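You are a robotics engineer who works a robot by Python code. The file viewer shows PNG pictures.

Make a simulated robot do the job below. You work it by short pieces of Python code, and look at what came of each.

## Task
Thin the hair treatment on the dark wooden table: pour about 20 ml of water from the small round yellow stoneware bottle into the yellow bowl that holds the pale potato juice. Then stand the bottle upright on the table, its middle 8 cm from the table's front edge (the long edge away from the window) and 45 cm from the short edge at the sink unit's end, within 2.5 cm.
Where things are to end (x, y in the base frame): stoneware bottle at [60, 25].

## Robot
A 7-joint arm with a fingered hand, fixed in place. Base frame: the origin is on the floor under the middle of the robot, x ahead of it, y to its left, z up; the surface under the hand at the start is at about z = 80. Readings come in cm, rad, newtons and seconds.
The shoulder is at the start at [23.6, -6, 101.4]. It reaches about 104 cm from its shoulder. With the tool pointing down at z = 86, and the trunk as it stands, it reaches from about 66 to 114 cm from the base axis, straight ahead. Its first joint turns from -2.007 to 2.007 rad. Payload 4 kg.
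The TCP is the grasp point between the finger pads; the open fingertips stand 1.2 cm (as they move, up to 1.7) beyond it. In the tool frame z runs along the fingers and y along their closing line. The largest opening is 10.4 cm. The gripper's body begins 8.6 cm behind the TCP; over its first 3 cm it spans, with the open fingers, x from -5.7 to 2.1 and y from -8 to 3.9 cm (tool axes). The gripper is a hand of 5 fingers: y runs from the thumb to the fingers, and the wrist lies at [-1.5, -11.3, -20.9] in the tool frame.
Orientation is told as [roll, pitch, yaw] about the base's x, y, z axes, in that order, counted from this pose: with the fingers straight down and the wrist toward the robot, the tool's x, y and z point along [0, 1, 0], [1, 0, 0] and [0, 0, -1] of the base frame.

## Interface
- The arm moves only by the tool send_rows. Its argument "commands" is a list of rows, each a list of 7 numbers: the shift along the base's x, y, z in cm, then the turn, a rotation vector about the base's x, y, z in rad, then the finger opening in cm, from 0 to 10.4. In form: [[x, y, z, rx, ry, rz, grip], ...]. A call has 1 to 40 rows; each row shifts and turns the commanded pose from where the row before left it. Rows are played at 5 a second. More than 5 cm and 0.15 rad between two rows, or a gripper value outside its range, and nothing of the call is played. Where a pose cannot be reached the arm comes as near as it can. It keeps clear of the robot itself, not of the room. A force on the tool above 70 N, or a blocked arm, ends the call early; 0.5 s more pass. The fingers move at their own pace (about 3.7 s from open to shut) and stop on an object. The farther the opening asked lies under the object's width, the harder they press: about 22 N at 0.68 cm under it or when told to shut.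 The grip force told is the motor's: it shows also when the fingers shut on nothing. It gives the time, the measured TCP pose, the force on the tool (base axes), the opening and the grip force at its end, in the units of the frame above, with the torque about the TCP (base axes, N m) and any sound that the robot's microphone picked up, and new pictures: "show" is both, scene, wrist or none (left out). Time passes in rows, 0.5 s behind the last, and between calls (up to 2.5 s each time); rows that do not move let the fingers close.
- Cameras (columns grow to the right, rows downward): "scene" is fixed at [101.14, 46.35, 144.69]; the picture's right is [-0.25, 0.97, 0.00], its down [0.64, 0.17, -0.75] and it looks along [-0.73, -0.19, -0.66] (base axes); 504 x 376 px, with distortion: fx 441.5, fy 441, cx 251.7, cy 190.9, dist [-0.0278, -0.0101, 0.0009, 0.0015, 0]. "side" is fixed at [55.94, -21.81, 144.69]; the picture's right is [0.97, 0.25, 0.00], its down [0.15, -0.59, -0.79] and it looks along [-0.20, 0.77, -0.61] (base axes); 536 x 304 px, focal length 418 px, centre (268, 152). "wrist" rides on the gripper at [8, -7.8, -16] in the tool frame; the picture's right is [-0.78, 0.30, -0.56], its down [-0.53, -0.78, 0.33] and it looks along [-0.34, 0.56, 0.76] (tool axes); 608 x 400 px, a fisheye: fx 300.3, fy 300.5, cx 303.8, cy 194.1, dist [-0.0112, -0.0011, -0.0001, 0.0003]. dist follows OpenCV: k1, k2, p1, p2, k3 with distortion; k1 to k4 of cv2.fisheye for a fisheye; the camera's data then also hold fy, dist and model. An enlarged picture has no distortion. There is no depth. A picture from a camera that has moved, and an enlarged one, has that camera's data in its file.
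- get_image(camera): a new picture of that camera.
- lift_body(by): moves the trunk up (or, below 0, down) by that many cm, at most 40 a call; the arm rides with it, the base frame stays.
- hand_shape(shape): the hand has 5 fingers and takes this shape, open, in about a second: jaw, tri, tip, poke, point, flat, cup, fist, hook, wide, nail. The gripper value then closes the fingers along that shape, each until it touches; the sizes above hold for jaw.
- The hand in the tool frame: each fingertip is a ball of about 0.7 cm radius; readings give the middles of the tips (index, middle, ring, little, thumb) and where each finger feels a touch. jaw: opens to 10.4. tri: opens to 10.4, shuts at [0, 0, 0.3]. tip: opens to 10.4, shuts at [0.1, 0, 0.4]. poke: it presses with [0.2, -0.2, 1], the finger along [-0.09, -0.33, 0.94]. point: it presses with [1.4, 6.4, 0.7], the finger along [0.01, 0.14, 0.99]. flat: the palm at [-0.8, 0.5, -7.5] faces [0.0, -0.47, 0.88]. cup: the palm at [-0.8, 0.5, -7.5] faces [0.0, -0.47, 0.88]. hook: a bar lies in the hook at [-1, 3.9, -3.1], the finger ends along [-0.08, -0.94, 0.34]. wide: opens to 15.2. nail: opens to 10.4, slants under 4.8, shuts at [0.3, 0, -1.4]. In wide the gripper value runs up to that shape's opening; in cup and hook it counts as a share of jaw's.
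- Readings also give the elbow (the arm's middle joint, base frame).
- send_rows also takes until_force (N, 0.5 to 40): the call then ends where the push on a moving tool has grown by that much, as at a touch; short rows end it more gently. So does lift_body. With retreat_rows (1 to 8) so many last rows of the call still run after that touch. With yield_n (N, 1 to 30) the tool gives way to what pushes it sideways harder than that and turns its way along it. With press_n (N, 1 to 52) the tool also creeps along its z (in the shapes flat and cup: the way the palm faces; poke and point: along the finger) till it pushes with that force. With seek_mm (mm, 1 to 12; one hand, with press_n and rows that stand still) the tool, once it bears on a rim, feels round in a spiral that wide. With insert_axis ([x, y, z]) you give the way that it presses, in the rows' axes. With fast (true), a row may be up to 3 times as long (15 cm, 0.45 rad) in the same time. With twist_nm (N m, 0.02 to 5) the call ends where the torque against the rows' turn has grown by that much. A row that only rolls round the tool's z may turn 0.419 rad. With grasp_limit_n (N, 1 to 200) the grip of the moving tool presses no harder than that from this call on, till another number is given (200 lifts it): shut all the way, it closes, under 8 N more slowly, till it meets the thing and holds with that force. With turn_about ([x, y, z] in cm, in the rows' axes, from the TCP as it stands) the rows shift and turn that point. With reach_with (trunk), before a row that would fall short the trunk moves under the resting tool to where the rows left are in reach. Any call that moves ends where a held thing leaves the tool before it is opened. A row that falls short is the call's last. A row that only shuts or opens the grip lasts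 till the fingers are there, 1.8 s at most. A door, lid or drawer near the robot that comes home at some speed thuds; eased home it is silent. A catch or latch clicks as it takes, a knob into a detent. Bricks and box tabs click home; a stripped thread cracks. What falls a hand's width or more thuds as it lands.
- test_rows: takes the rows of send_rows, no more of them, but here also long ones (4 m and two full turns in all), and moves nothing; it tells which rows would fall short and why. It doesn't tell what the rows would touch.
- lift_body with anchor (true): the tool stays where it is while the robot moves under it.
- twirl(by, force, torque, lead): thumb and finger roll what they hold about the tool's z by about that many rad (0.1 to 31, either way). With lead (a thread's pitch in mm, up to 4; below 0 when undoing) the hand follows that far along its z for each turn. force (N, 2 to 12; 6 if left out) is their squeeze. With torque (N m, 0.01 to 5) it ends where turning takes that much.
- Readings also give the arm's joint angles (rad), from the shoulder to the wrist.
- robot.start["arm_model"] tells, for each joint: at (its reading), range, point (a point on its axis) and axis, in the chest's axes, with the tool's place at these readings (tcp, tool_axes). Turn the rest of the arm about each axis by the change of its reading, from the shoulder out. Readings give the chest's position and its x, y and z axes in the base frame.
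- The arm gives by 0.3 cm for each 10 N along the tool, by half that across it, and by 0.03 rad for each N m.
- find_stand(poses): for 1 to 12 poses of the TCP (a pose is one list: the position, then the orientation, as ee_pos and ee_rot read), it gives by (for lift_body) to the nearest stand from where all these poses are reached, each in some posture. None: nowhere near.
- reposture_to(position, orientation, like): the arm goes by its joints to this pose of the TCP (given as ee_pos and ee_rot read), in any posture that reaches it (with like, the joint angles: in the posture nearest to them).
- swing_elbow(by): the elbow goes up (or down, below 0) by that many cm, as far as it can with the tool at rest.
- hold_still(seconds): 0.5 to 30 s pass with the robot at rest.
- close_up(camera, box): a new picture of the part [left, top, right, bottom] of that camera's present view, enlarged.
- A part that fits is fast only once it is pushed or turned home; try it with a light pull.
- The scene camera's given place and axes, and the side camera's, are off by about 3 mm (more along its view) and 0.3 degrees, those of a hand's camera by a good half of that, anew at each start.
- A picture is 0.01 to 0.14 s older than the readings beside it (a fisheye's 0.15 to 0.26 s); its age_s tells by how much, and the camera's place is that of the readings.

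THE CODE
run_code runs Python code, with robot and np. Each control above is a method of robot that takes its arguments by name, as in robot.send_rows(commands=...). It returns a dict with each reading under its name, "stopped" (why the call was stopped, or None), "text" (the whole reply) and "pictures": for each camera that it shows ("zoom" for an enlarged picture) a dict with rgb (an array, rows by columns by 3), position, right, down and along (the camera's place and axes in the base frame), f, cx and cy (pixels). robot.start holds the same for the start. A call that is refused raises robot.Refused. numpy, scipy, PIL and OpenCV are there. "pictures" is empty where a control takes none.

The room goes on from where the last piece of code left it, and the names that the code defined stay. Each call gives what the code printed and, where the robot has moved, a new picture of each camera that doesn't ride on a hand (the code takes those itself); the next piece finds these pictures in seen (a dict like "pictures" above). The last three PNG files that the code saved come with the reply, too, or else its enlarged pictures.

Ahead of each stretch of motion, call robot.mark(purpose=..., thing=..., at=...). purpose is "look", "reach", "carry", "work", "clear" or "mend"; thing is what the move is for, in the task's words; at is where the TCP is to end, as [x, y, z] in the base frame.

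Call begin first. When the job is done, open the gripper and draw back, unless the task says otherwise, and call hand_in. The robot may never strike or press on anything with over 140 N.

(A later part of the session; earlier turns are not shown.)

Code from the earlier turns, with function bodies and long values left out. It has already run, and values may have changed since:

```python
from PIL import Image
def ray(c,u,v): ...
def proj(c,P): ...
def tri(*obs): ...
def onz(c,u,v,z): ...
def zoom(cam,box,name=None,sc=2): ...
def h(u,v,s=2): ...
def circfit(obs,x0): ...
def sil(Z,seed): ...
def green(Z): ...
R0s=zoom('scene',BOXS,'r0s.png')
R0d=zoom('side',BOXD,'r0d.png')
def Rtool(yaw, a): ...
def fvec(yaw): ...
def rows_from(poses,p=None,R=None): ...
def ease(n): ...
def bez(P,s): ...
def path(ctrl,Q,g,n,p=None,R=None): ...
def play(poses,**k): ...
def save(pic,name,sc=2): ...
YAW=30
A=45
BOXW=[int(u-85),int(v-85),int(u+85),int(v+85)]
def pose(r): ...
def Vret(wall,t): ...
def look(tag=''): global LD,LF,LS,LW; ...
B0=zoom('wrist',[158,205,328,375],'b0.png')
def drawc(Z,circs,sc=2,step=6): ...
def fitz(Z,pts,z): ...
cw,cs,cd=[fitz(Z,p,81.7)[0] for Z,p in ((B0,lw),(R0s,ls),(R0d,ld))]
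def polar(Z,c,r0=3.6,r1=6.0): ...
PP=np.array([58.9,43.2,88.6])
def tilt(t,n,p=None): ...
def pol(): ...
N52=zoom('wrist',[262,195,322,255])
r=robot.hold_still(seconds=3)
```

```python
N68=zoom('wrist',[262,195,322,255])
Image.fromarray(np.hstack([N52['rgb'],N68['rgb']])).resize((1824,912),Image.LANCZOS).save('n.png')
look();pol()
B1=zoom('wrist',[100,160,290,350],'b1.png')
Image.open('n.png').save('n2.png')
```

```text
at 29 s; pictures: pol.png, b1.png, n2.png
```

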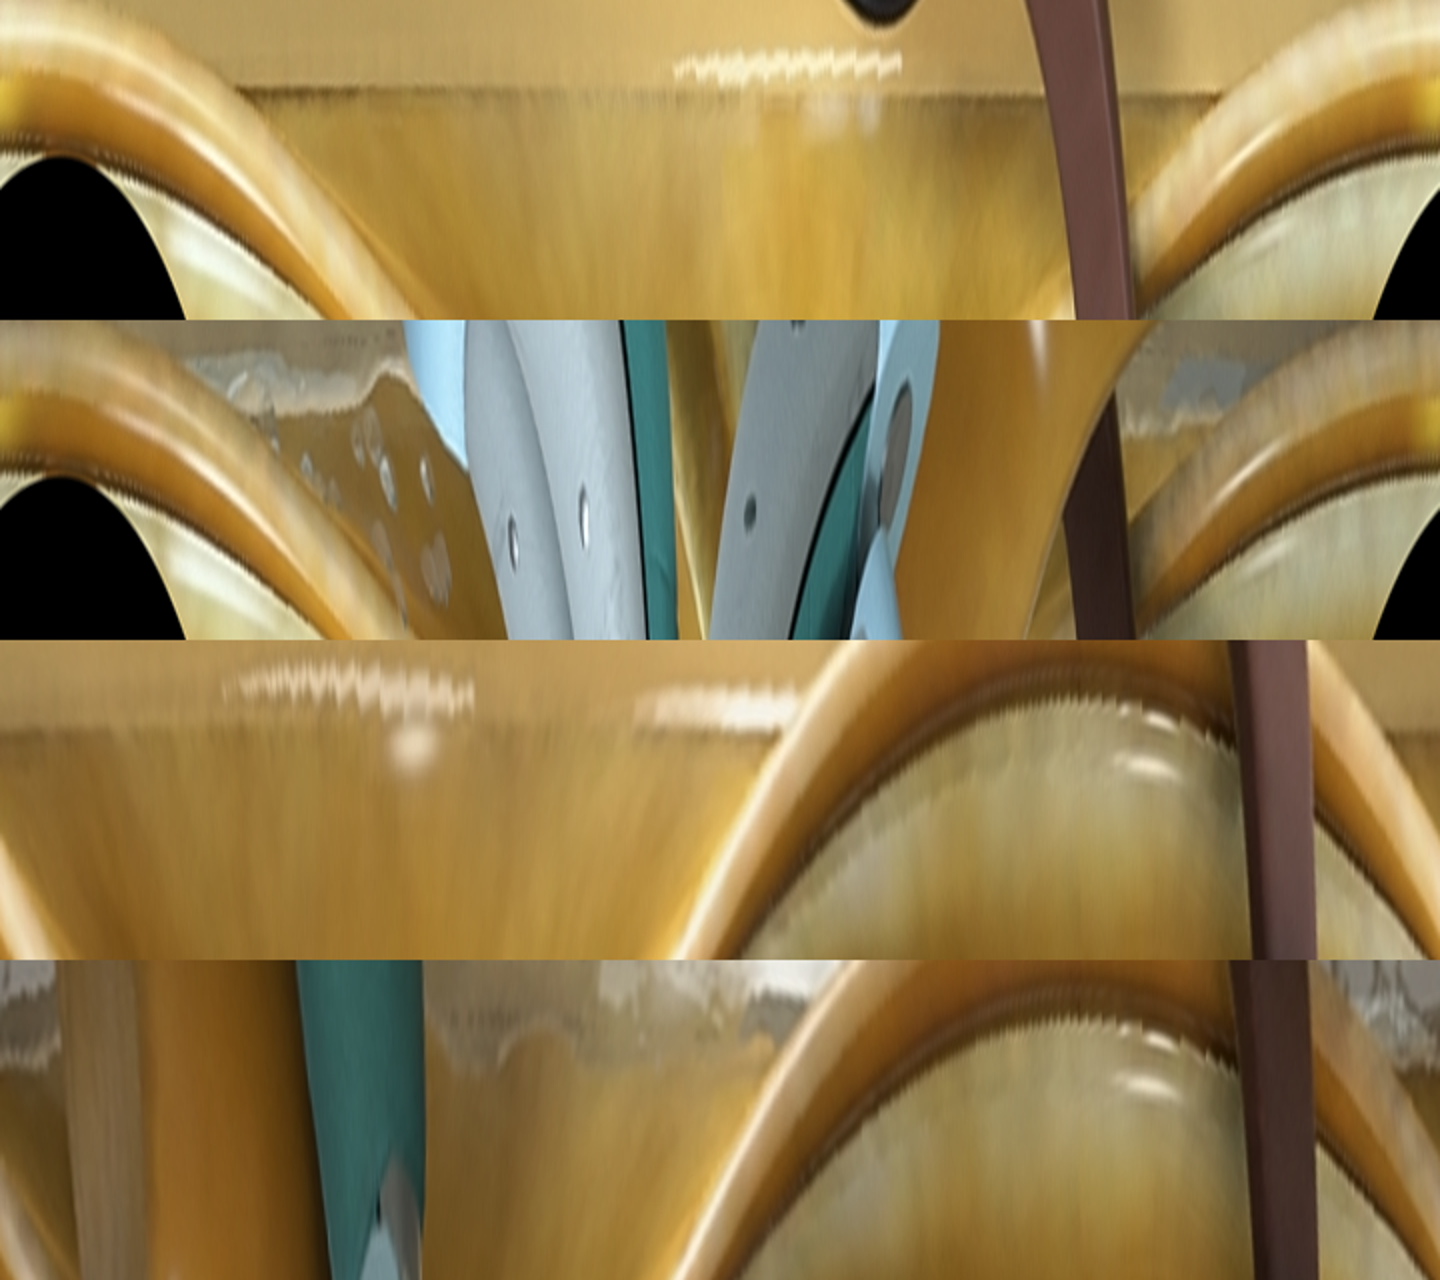

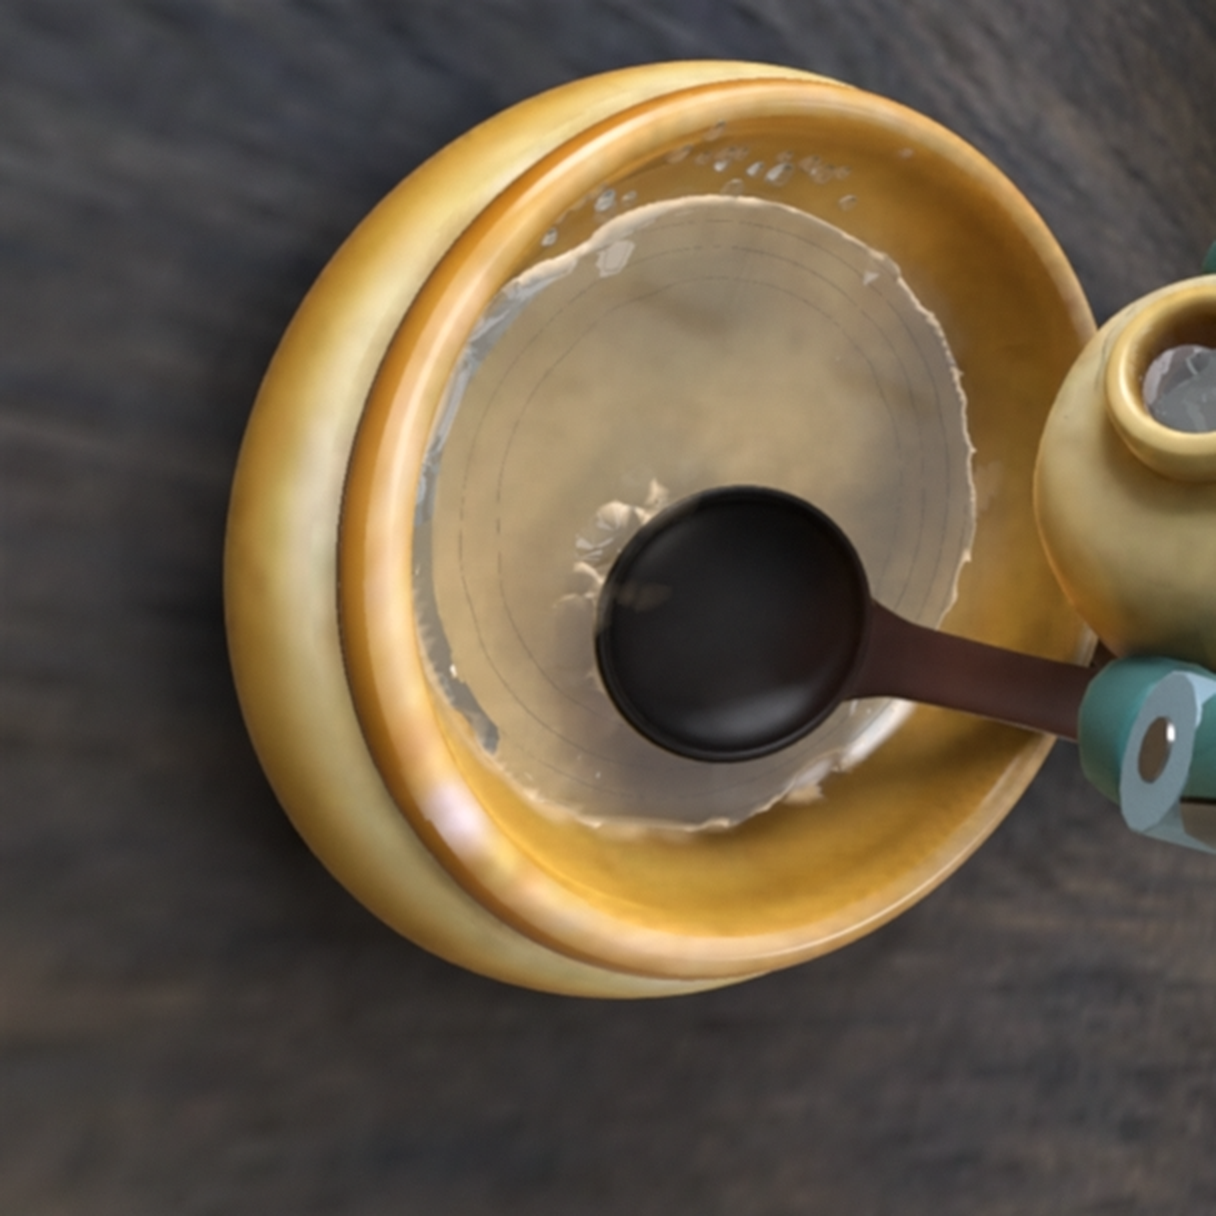

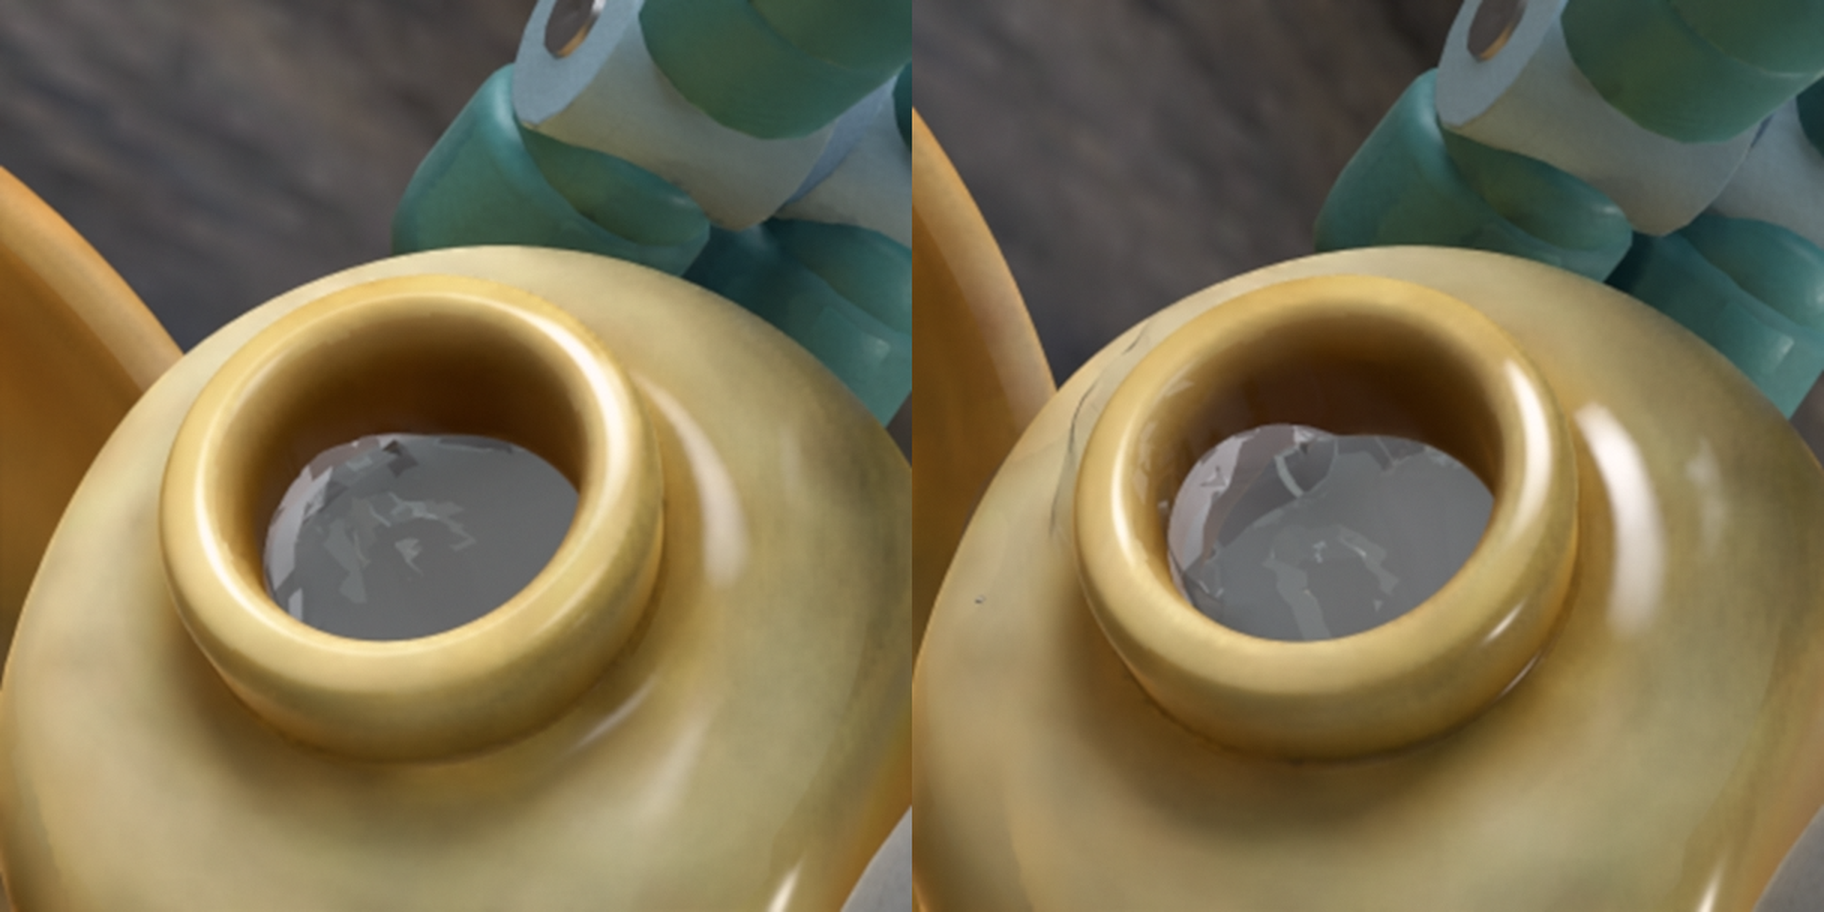

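```python
r=robot.hold_still(seconds=12);print(r['text'])
look();pol()
```

```text
time_s: 40.7
ee_pos: [58.89, 43.15, 88.6]
ee_rot: [-0.402, 0.001, 0.526]
contact_force: [-0.2, -0.2, -0.2]
mean force: [0.01, 0.04, -1.16]
torque: [-0.02, -0.04, 0.01]
gripper_width: 4.58
gripper_force: 11.6
shape: tri
fingertips: [[0.8, 2.89, 0.41], [-0.87, 2.91, 0.42], [-2.49, -0.41, -6.56], [-3.66, -0.6, -7.14], [-0.02, -3.4, 0.36]]
touch: [[0.71, 2.41, 0.39], [-0.63, 2.55, 0.46], -, -, [0.13, -2.73, 0.31]]
joint angles: [-1.506, 0.63, -0.473, 1.857, -0.867, 0.513, 1.232]
elbow: [27.03, 21.62, 133.69]
trunk travel left (down, up): [-54.9, 36.1]
chest position: [23.63, 0.19, 101.52]
chest axes: [[1.0, 0.0, -0.0008], [0.0, 1.0, -0.0008], [0.0008, 0.0008, 1.0]]
at 41 s; pictures: scene, side, lw.png, lb.png, pol.png
```

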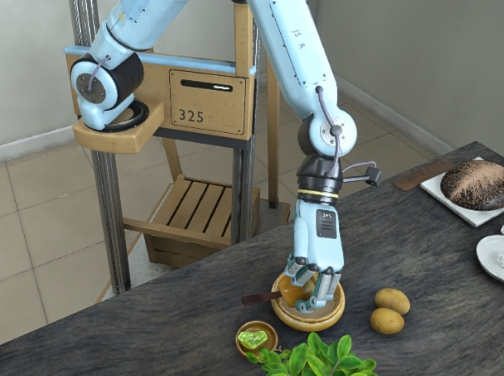

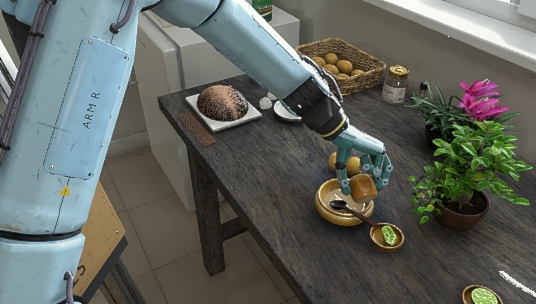

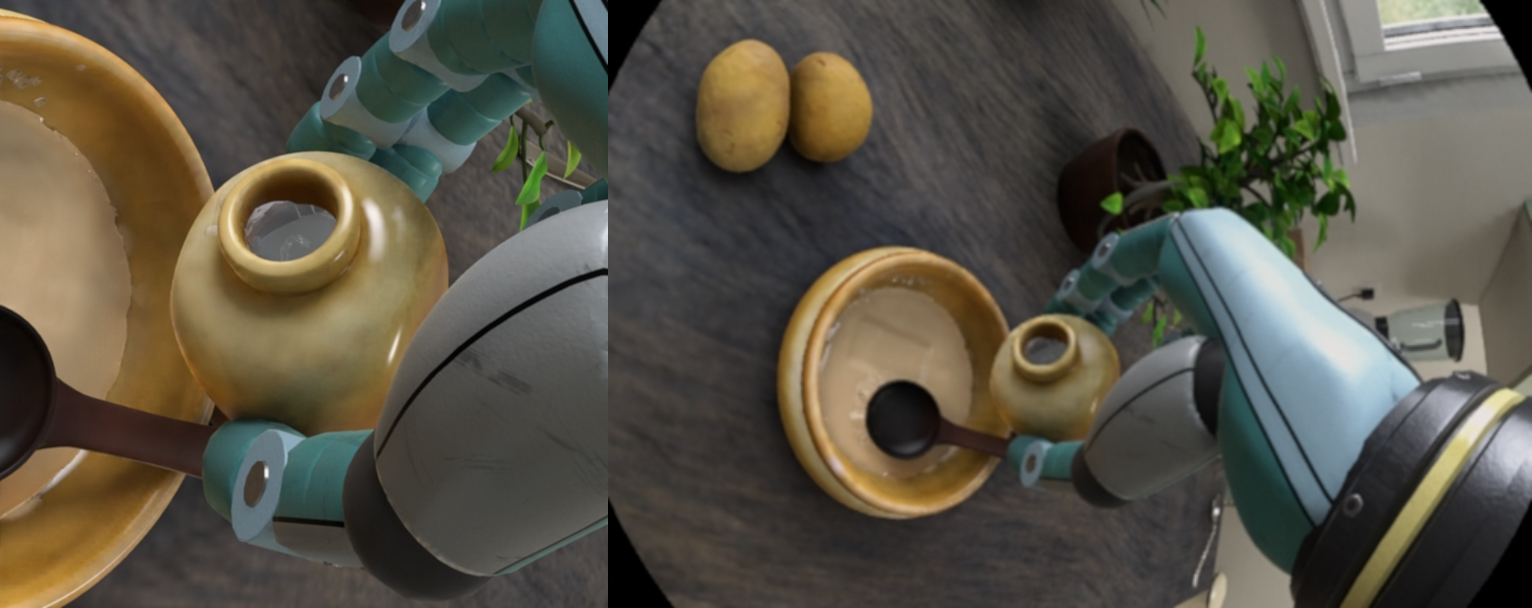

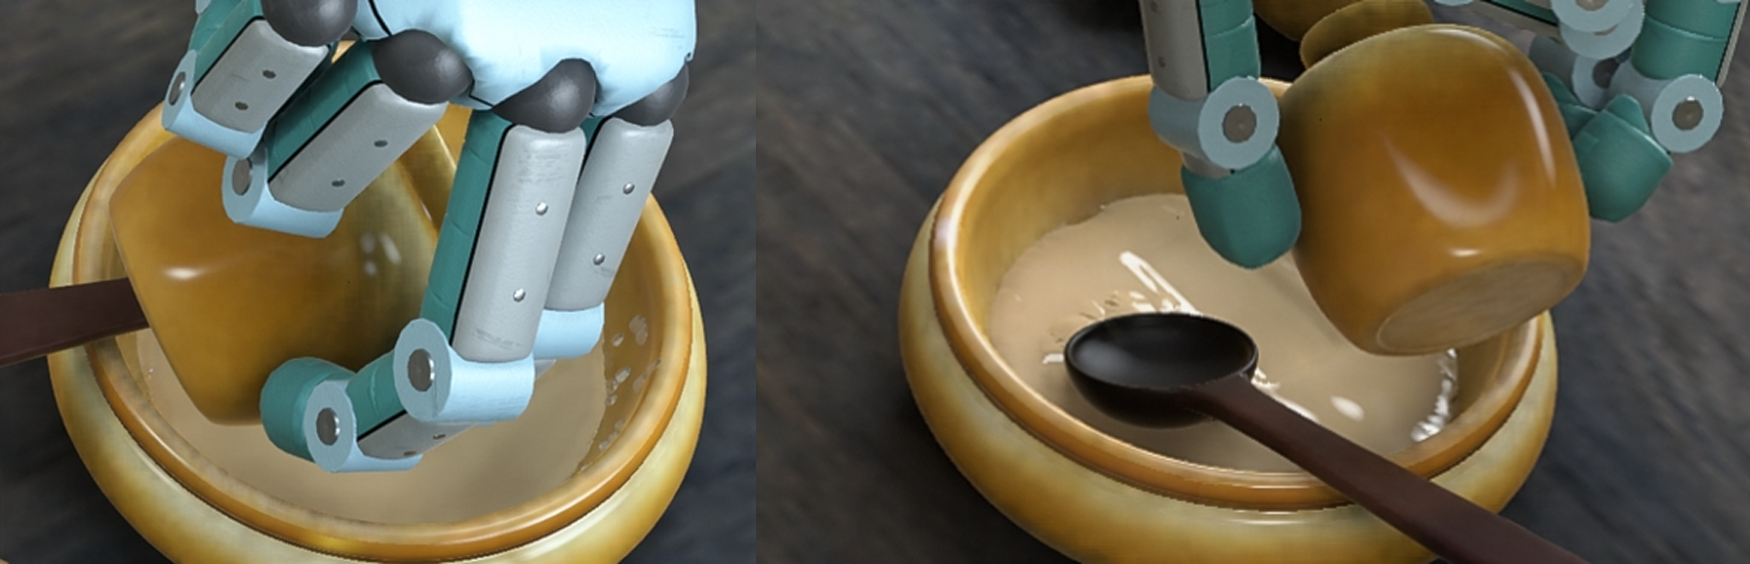

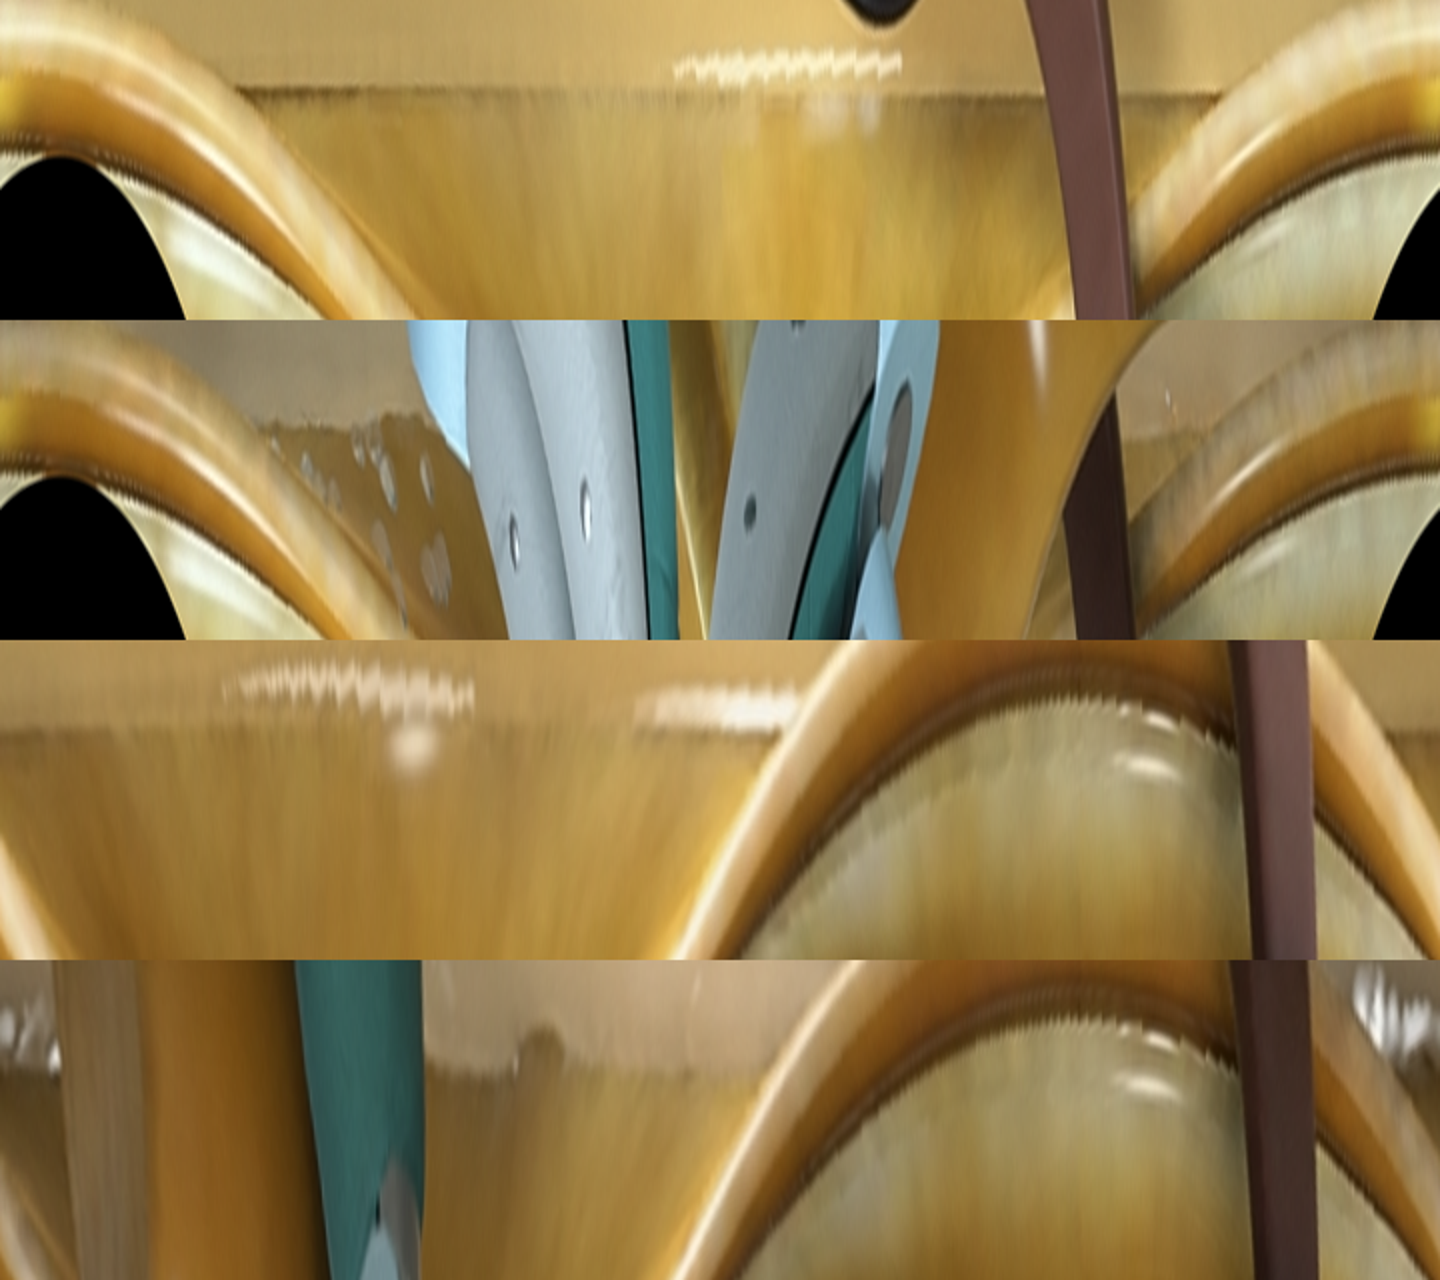

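```python
LS1,LD1=LS,LD
N68b=zoom('wrist',[262,195,322,255])
B1=zoom('wrist',[100,160,290,350],'b1.png')
Image.fromarray(np.hstack([N52['rgb'],N68b['rgb']])).resize((1824,912),Image.LANCZOS).save('n.png')
crim=np.array([cw[0],cw[1],83.9,5.5])
Image.fromarray(np.vstack([polar(B0,cw,3.9,5.5),polar(B1,cw,3.9,5.5),polar(B0,crim,4.8,6.4),polar(B1,crim,4.8,6.4)])).resize((1440,1280)).save('pw.png')
print(B1['position'])
```

```text
[ 45.41  51.11 100.27]
at 41 s; pictures: b1.png, n.png, pw.png
```

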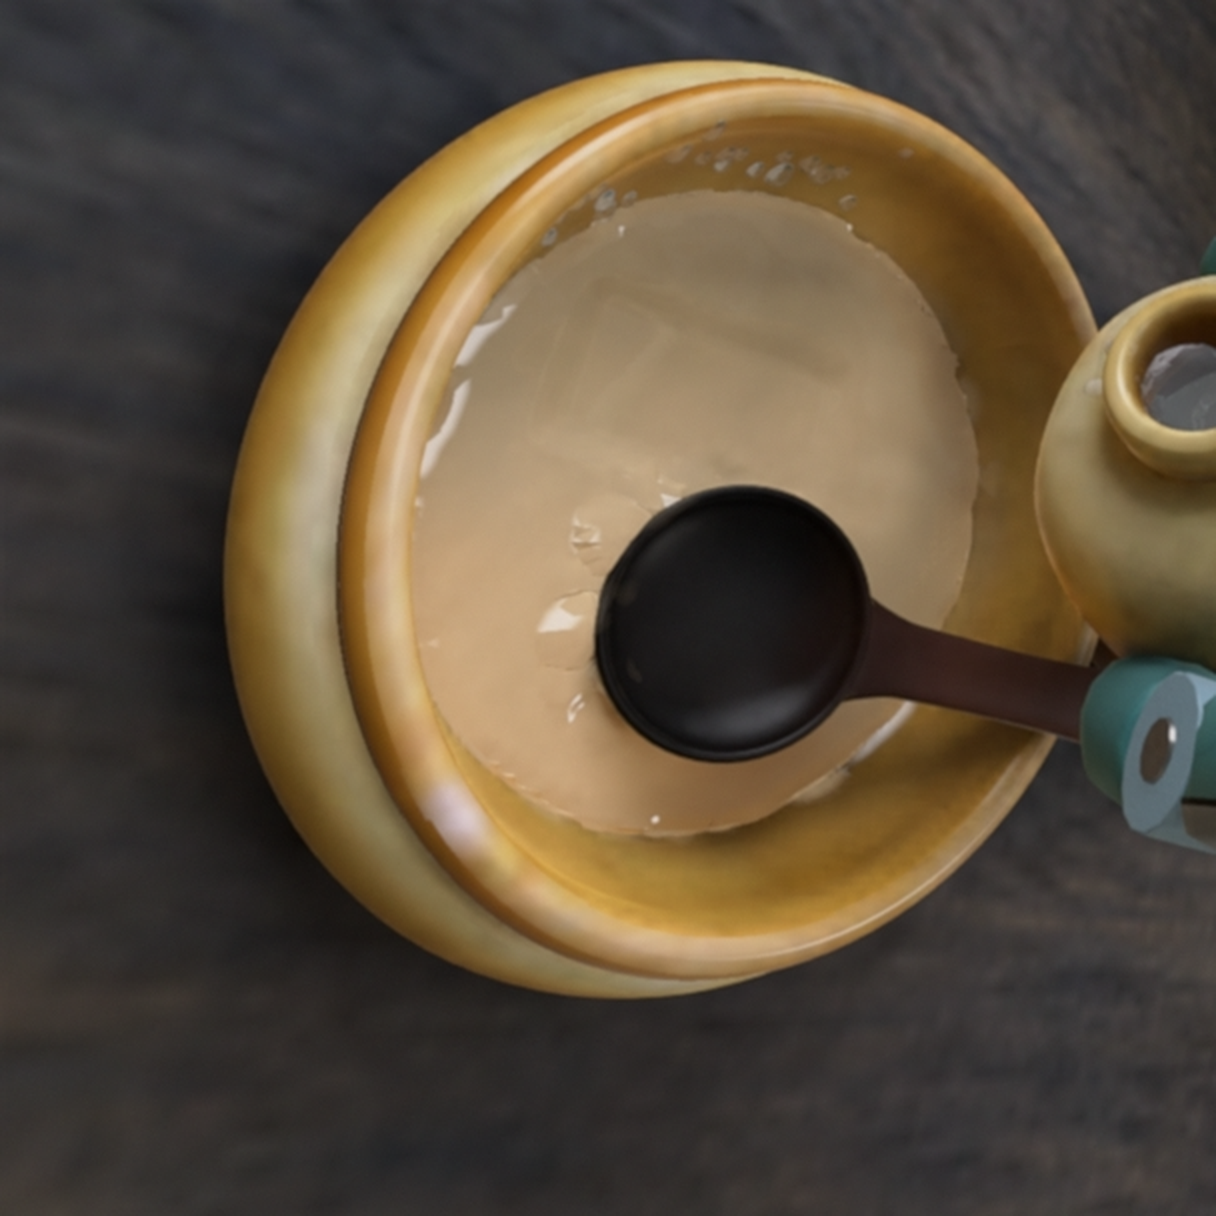

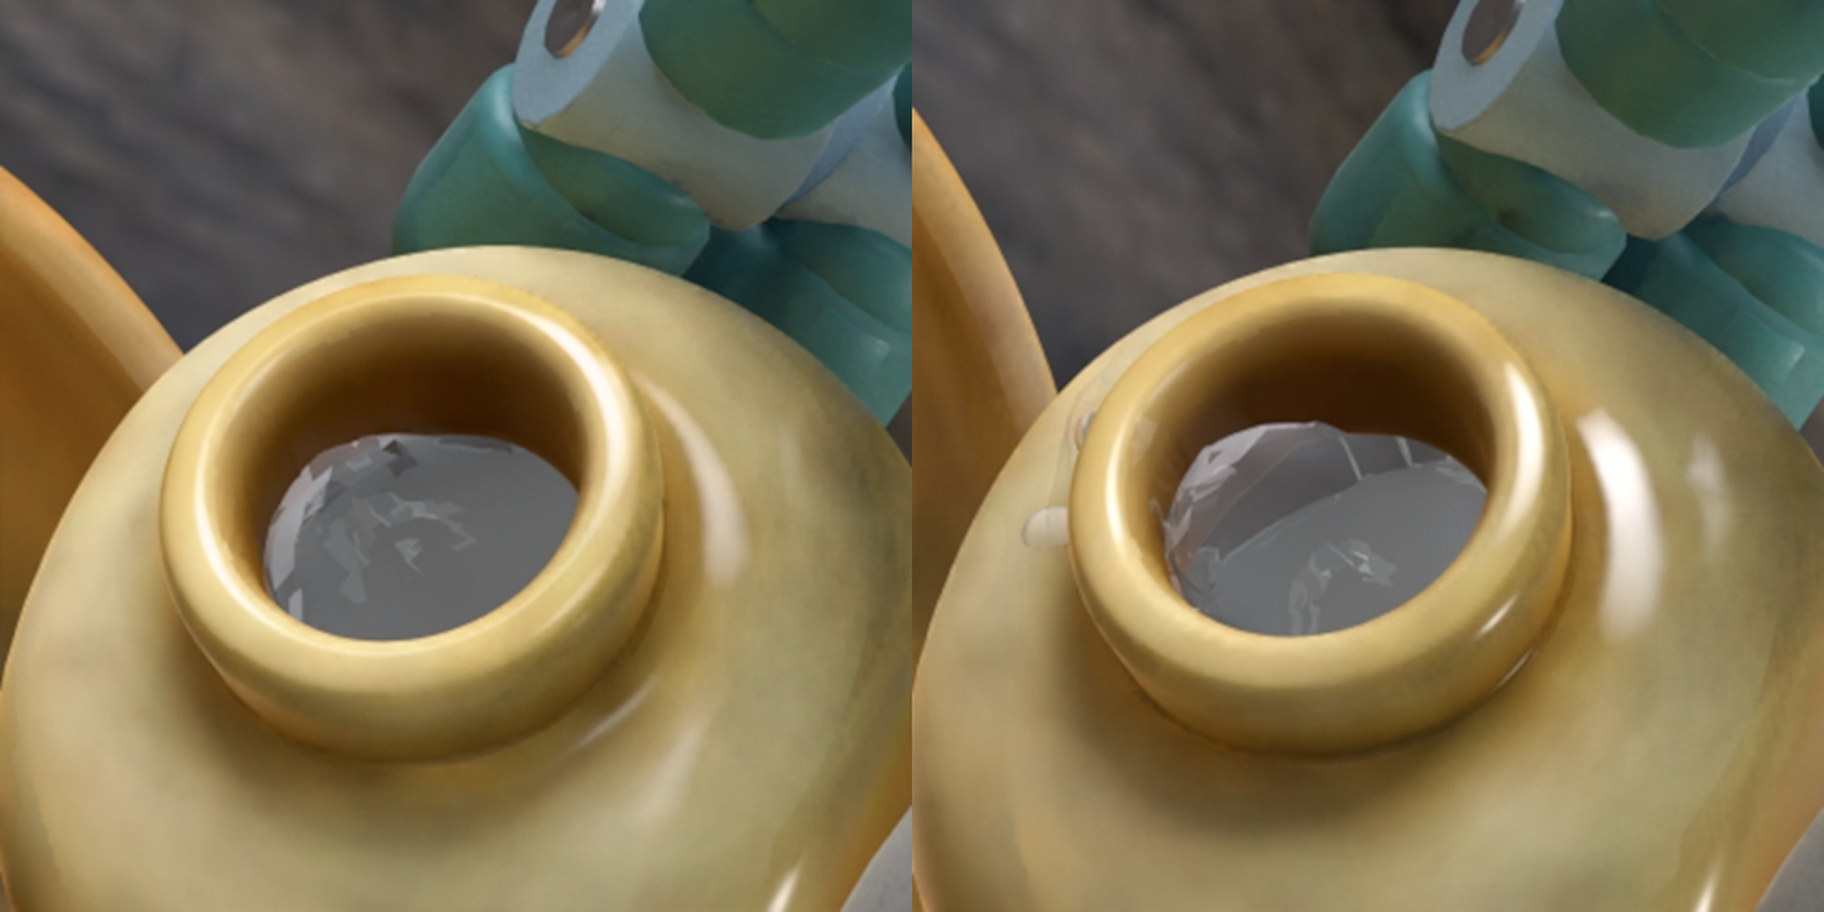

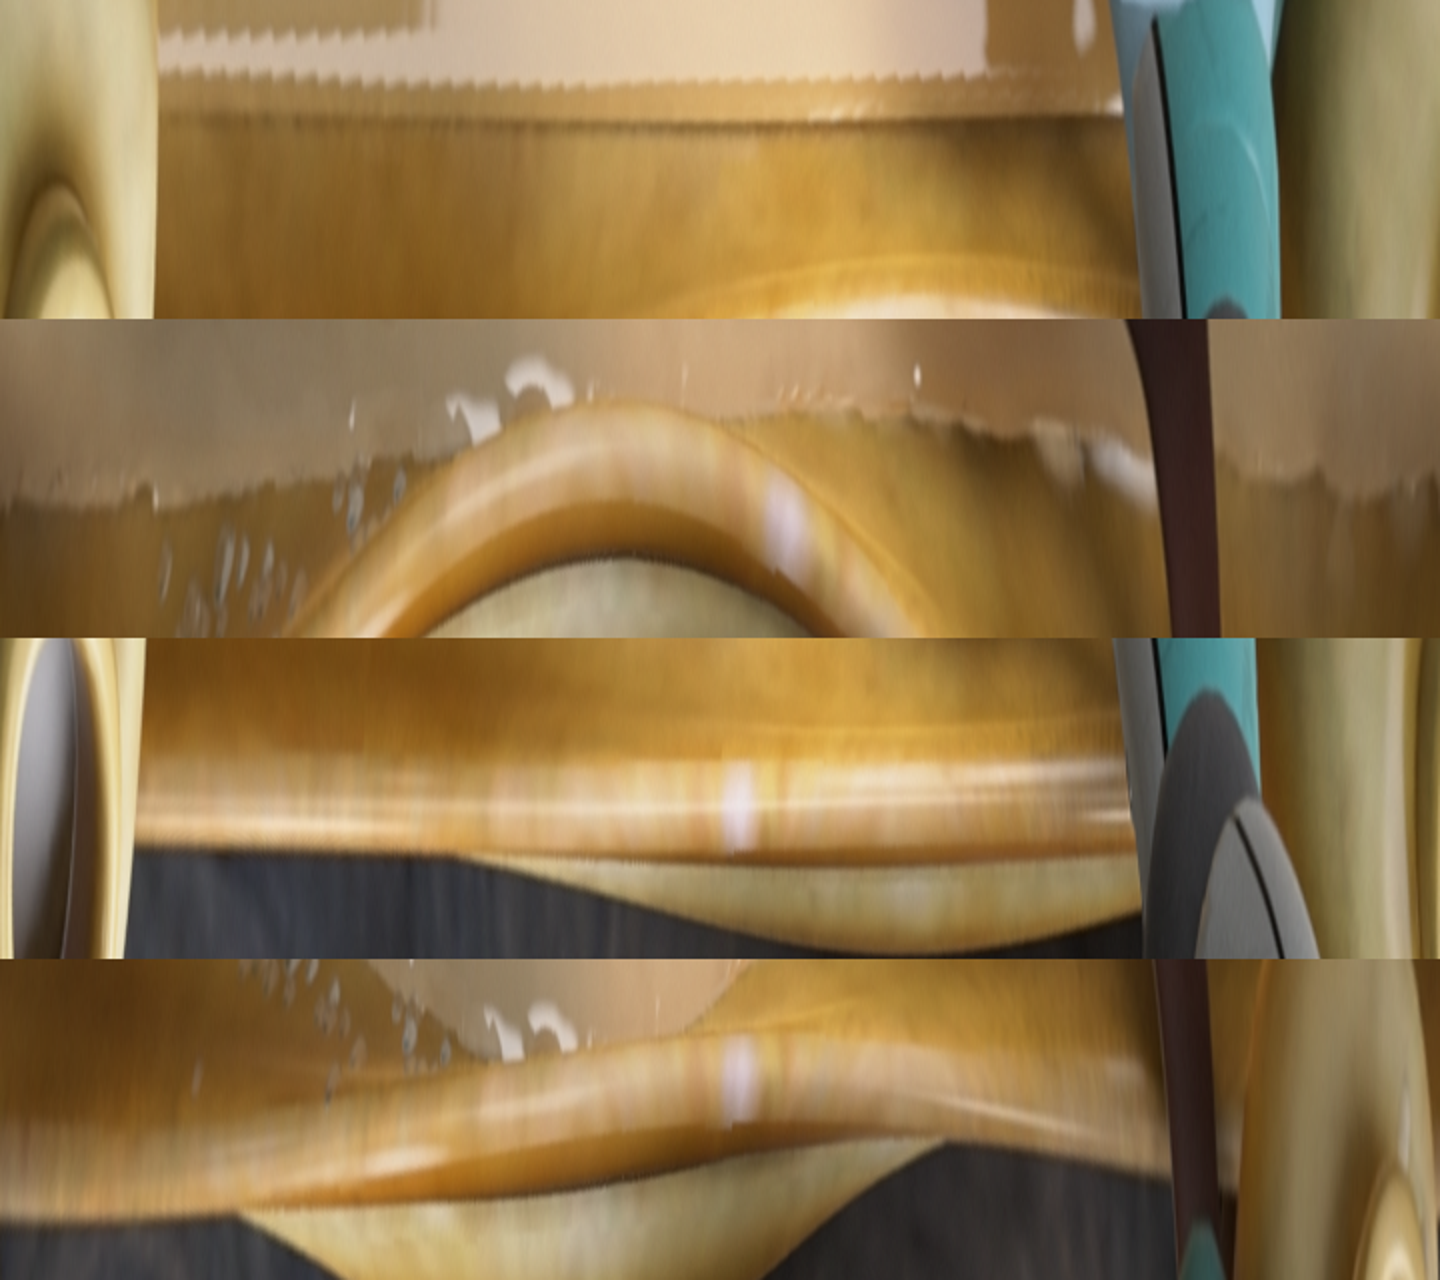

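```python
PP=np.array([58.6,43.2,88.0])
robot.mark(purpose='work',thing='pour about 20 ml of water from the stoneware bottle into the yellow bowl',at=PP.tolist())
r=tilt(75.5,6)
Wf=zoom('wrist',BOXW,'flow.png',1)
r=robot.hold_still(seconds=6)
r=robot.hold_still(seconds=10);print(r['text'])
look();pol()
LS2,LD2=LS,LD
N75=zoom('wrist',[262,195,322,255])
u,v=proj(LF,[55.6,44.4,82.5])[0]
B2=zoom('wrist',[int(u-100),int(v-100),int(u+100),int(v+100)])
Image.fromarray(np.hstack([Wf['rgb'],N75['rgb'],B2['rgb']])).save('n.png')
Image.fromarray(np.vstack([polar(B1,cw,3.9,5.5),polar(B2,cw,3.9,5.5),polar(B1,crim,4.8,6.4),polar(B2,crim,4.8,6.4)])).resize((1440,1280)).save('pw.png')
print(B2['position'])
```

```text
{'time_s': 42.3, 'ee_pos': [58.53, 43.14, 88.12], 'ee_rot': [-0.532, 0.001, 0.524], 'contact_force': [-0.4, -0.2, -1.3], 'gripper_width': 4.58, 'touch': [[0.67, 2.35, 0.34], [-0.71, 2.47, 0.44], None, None, [0.12, -2.87, 0.33]], 'joint angles': [-1.464, 0.658, -0.365, 1.819, -0.983, 0.674, 1.279]} None
time_s: 58.6
ee_pos: [58.53, 43.15, 88.12]
ee_rot: [-0.53, 0.001, 0.524]
contact_force: [0.8, -0.1, -2.3]
mean force: [0.05, 0.02, -1.1]
torque: [0.03, -0.02, -0.01]
gripper_width: 4.63
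gripper_force: 11.9
shape: tri
fingertips: [[0.77, 2.77, 0.43], [-0.91, 2.91, 0.35], [-2.49, -0.41, -6.56], [-3.66, -0.6, -7.14], [-0.02, -3.4, 0.36]]
touch: [[0.74, 2.37, 0.4], [-0.74, 2.55, 0.36], -, -, [0.08, -2.78, 0.28]]
joint angles: [-1.464, 0.658, -0.365, 1.817, -0.983, 0.674, 1.279]
elbow: [27.88, 22.47, 132.23]
trunk travel left (down, up): [-54.9, 36.1]
chest position: [23.64, 0.19, 101.44]
chest axes: [[1.0, 0.0, -0.0008], [0.0, 1.0, -0.0008], [0.0008, 0.0008, 1.0]]
[44.23 52.25 97.95]
at 59 s; pictures: scene, side, pol.png, n.png, pw.png
```

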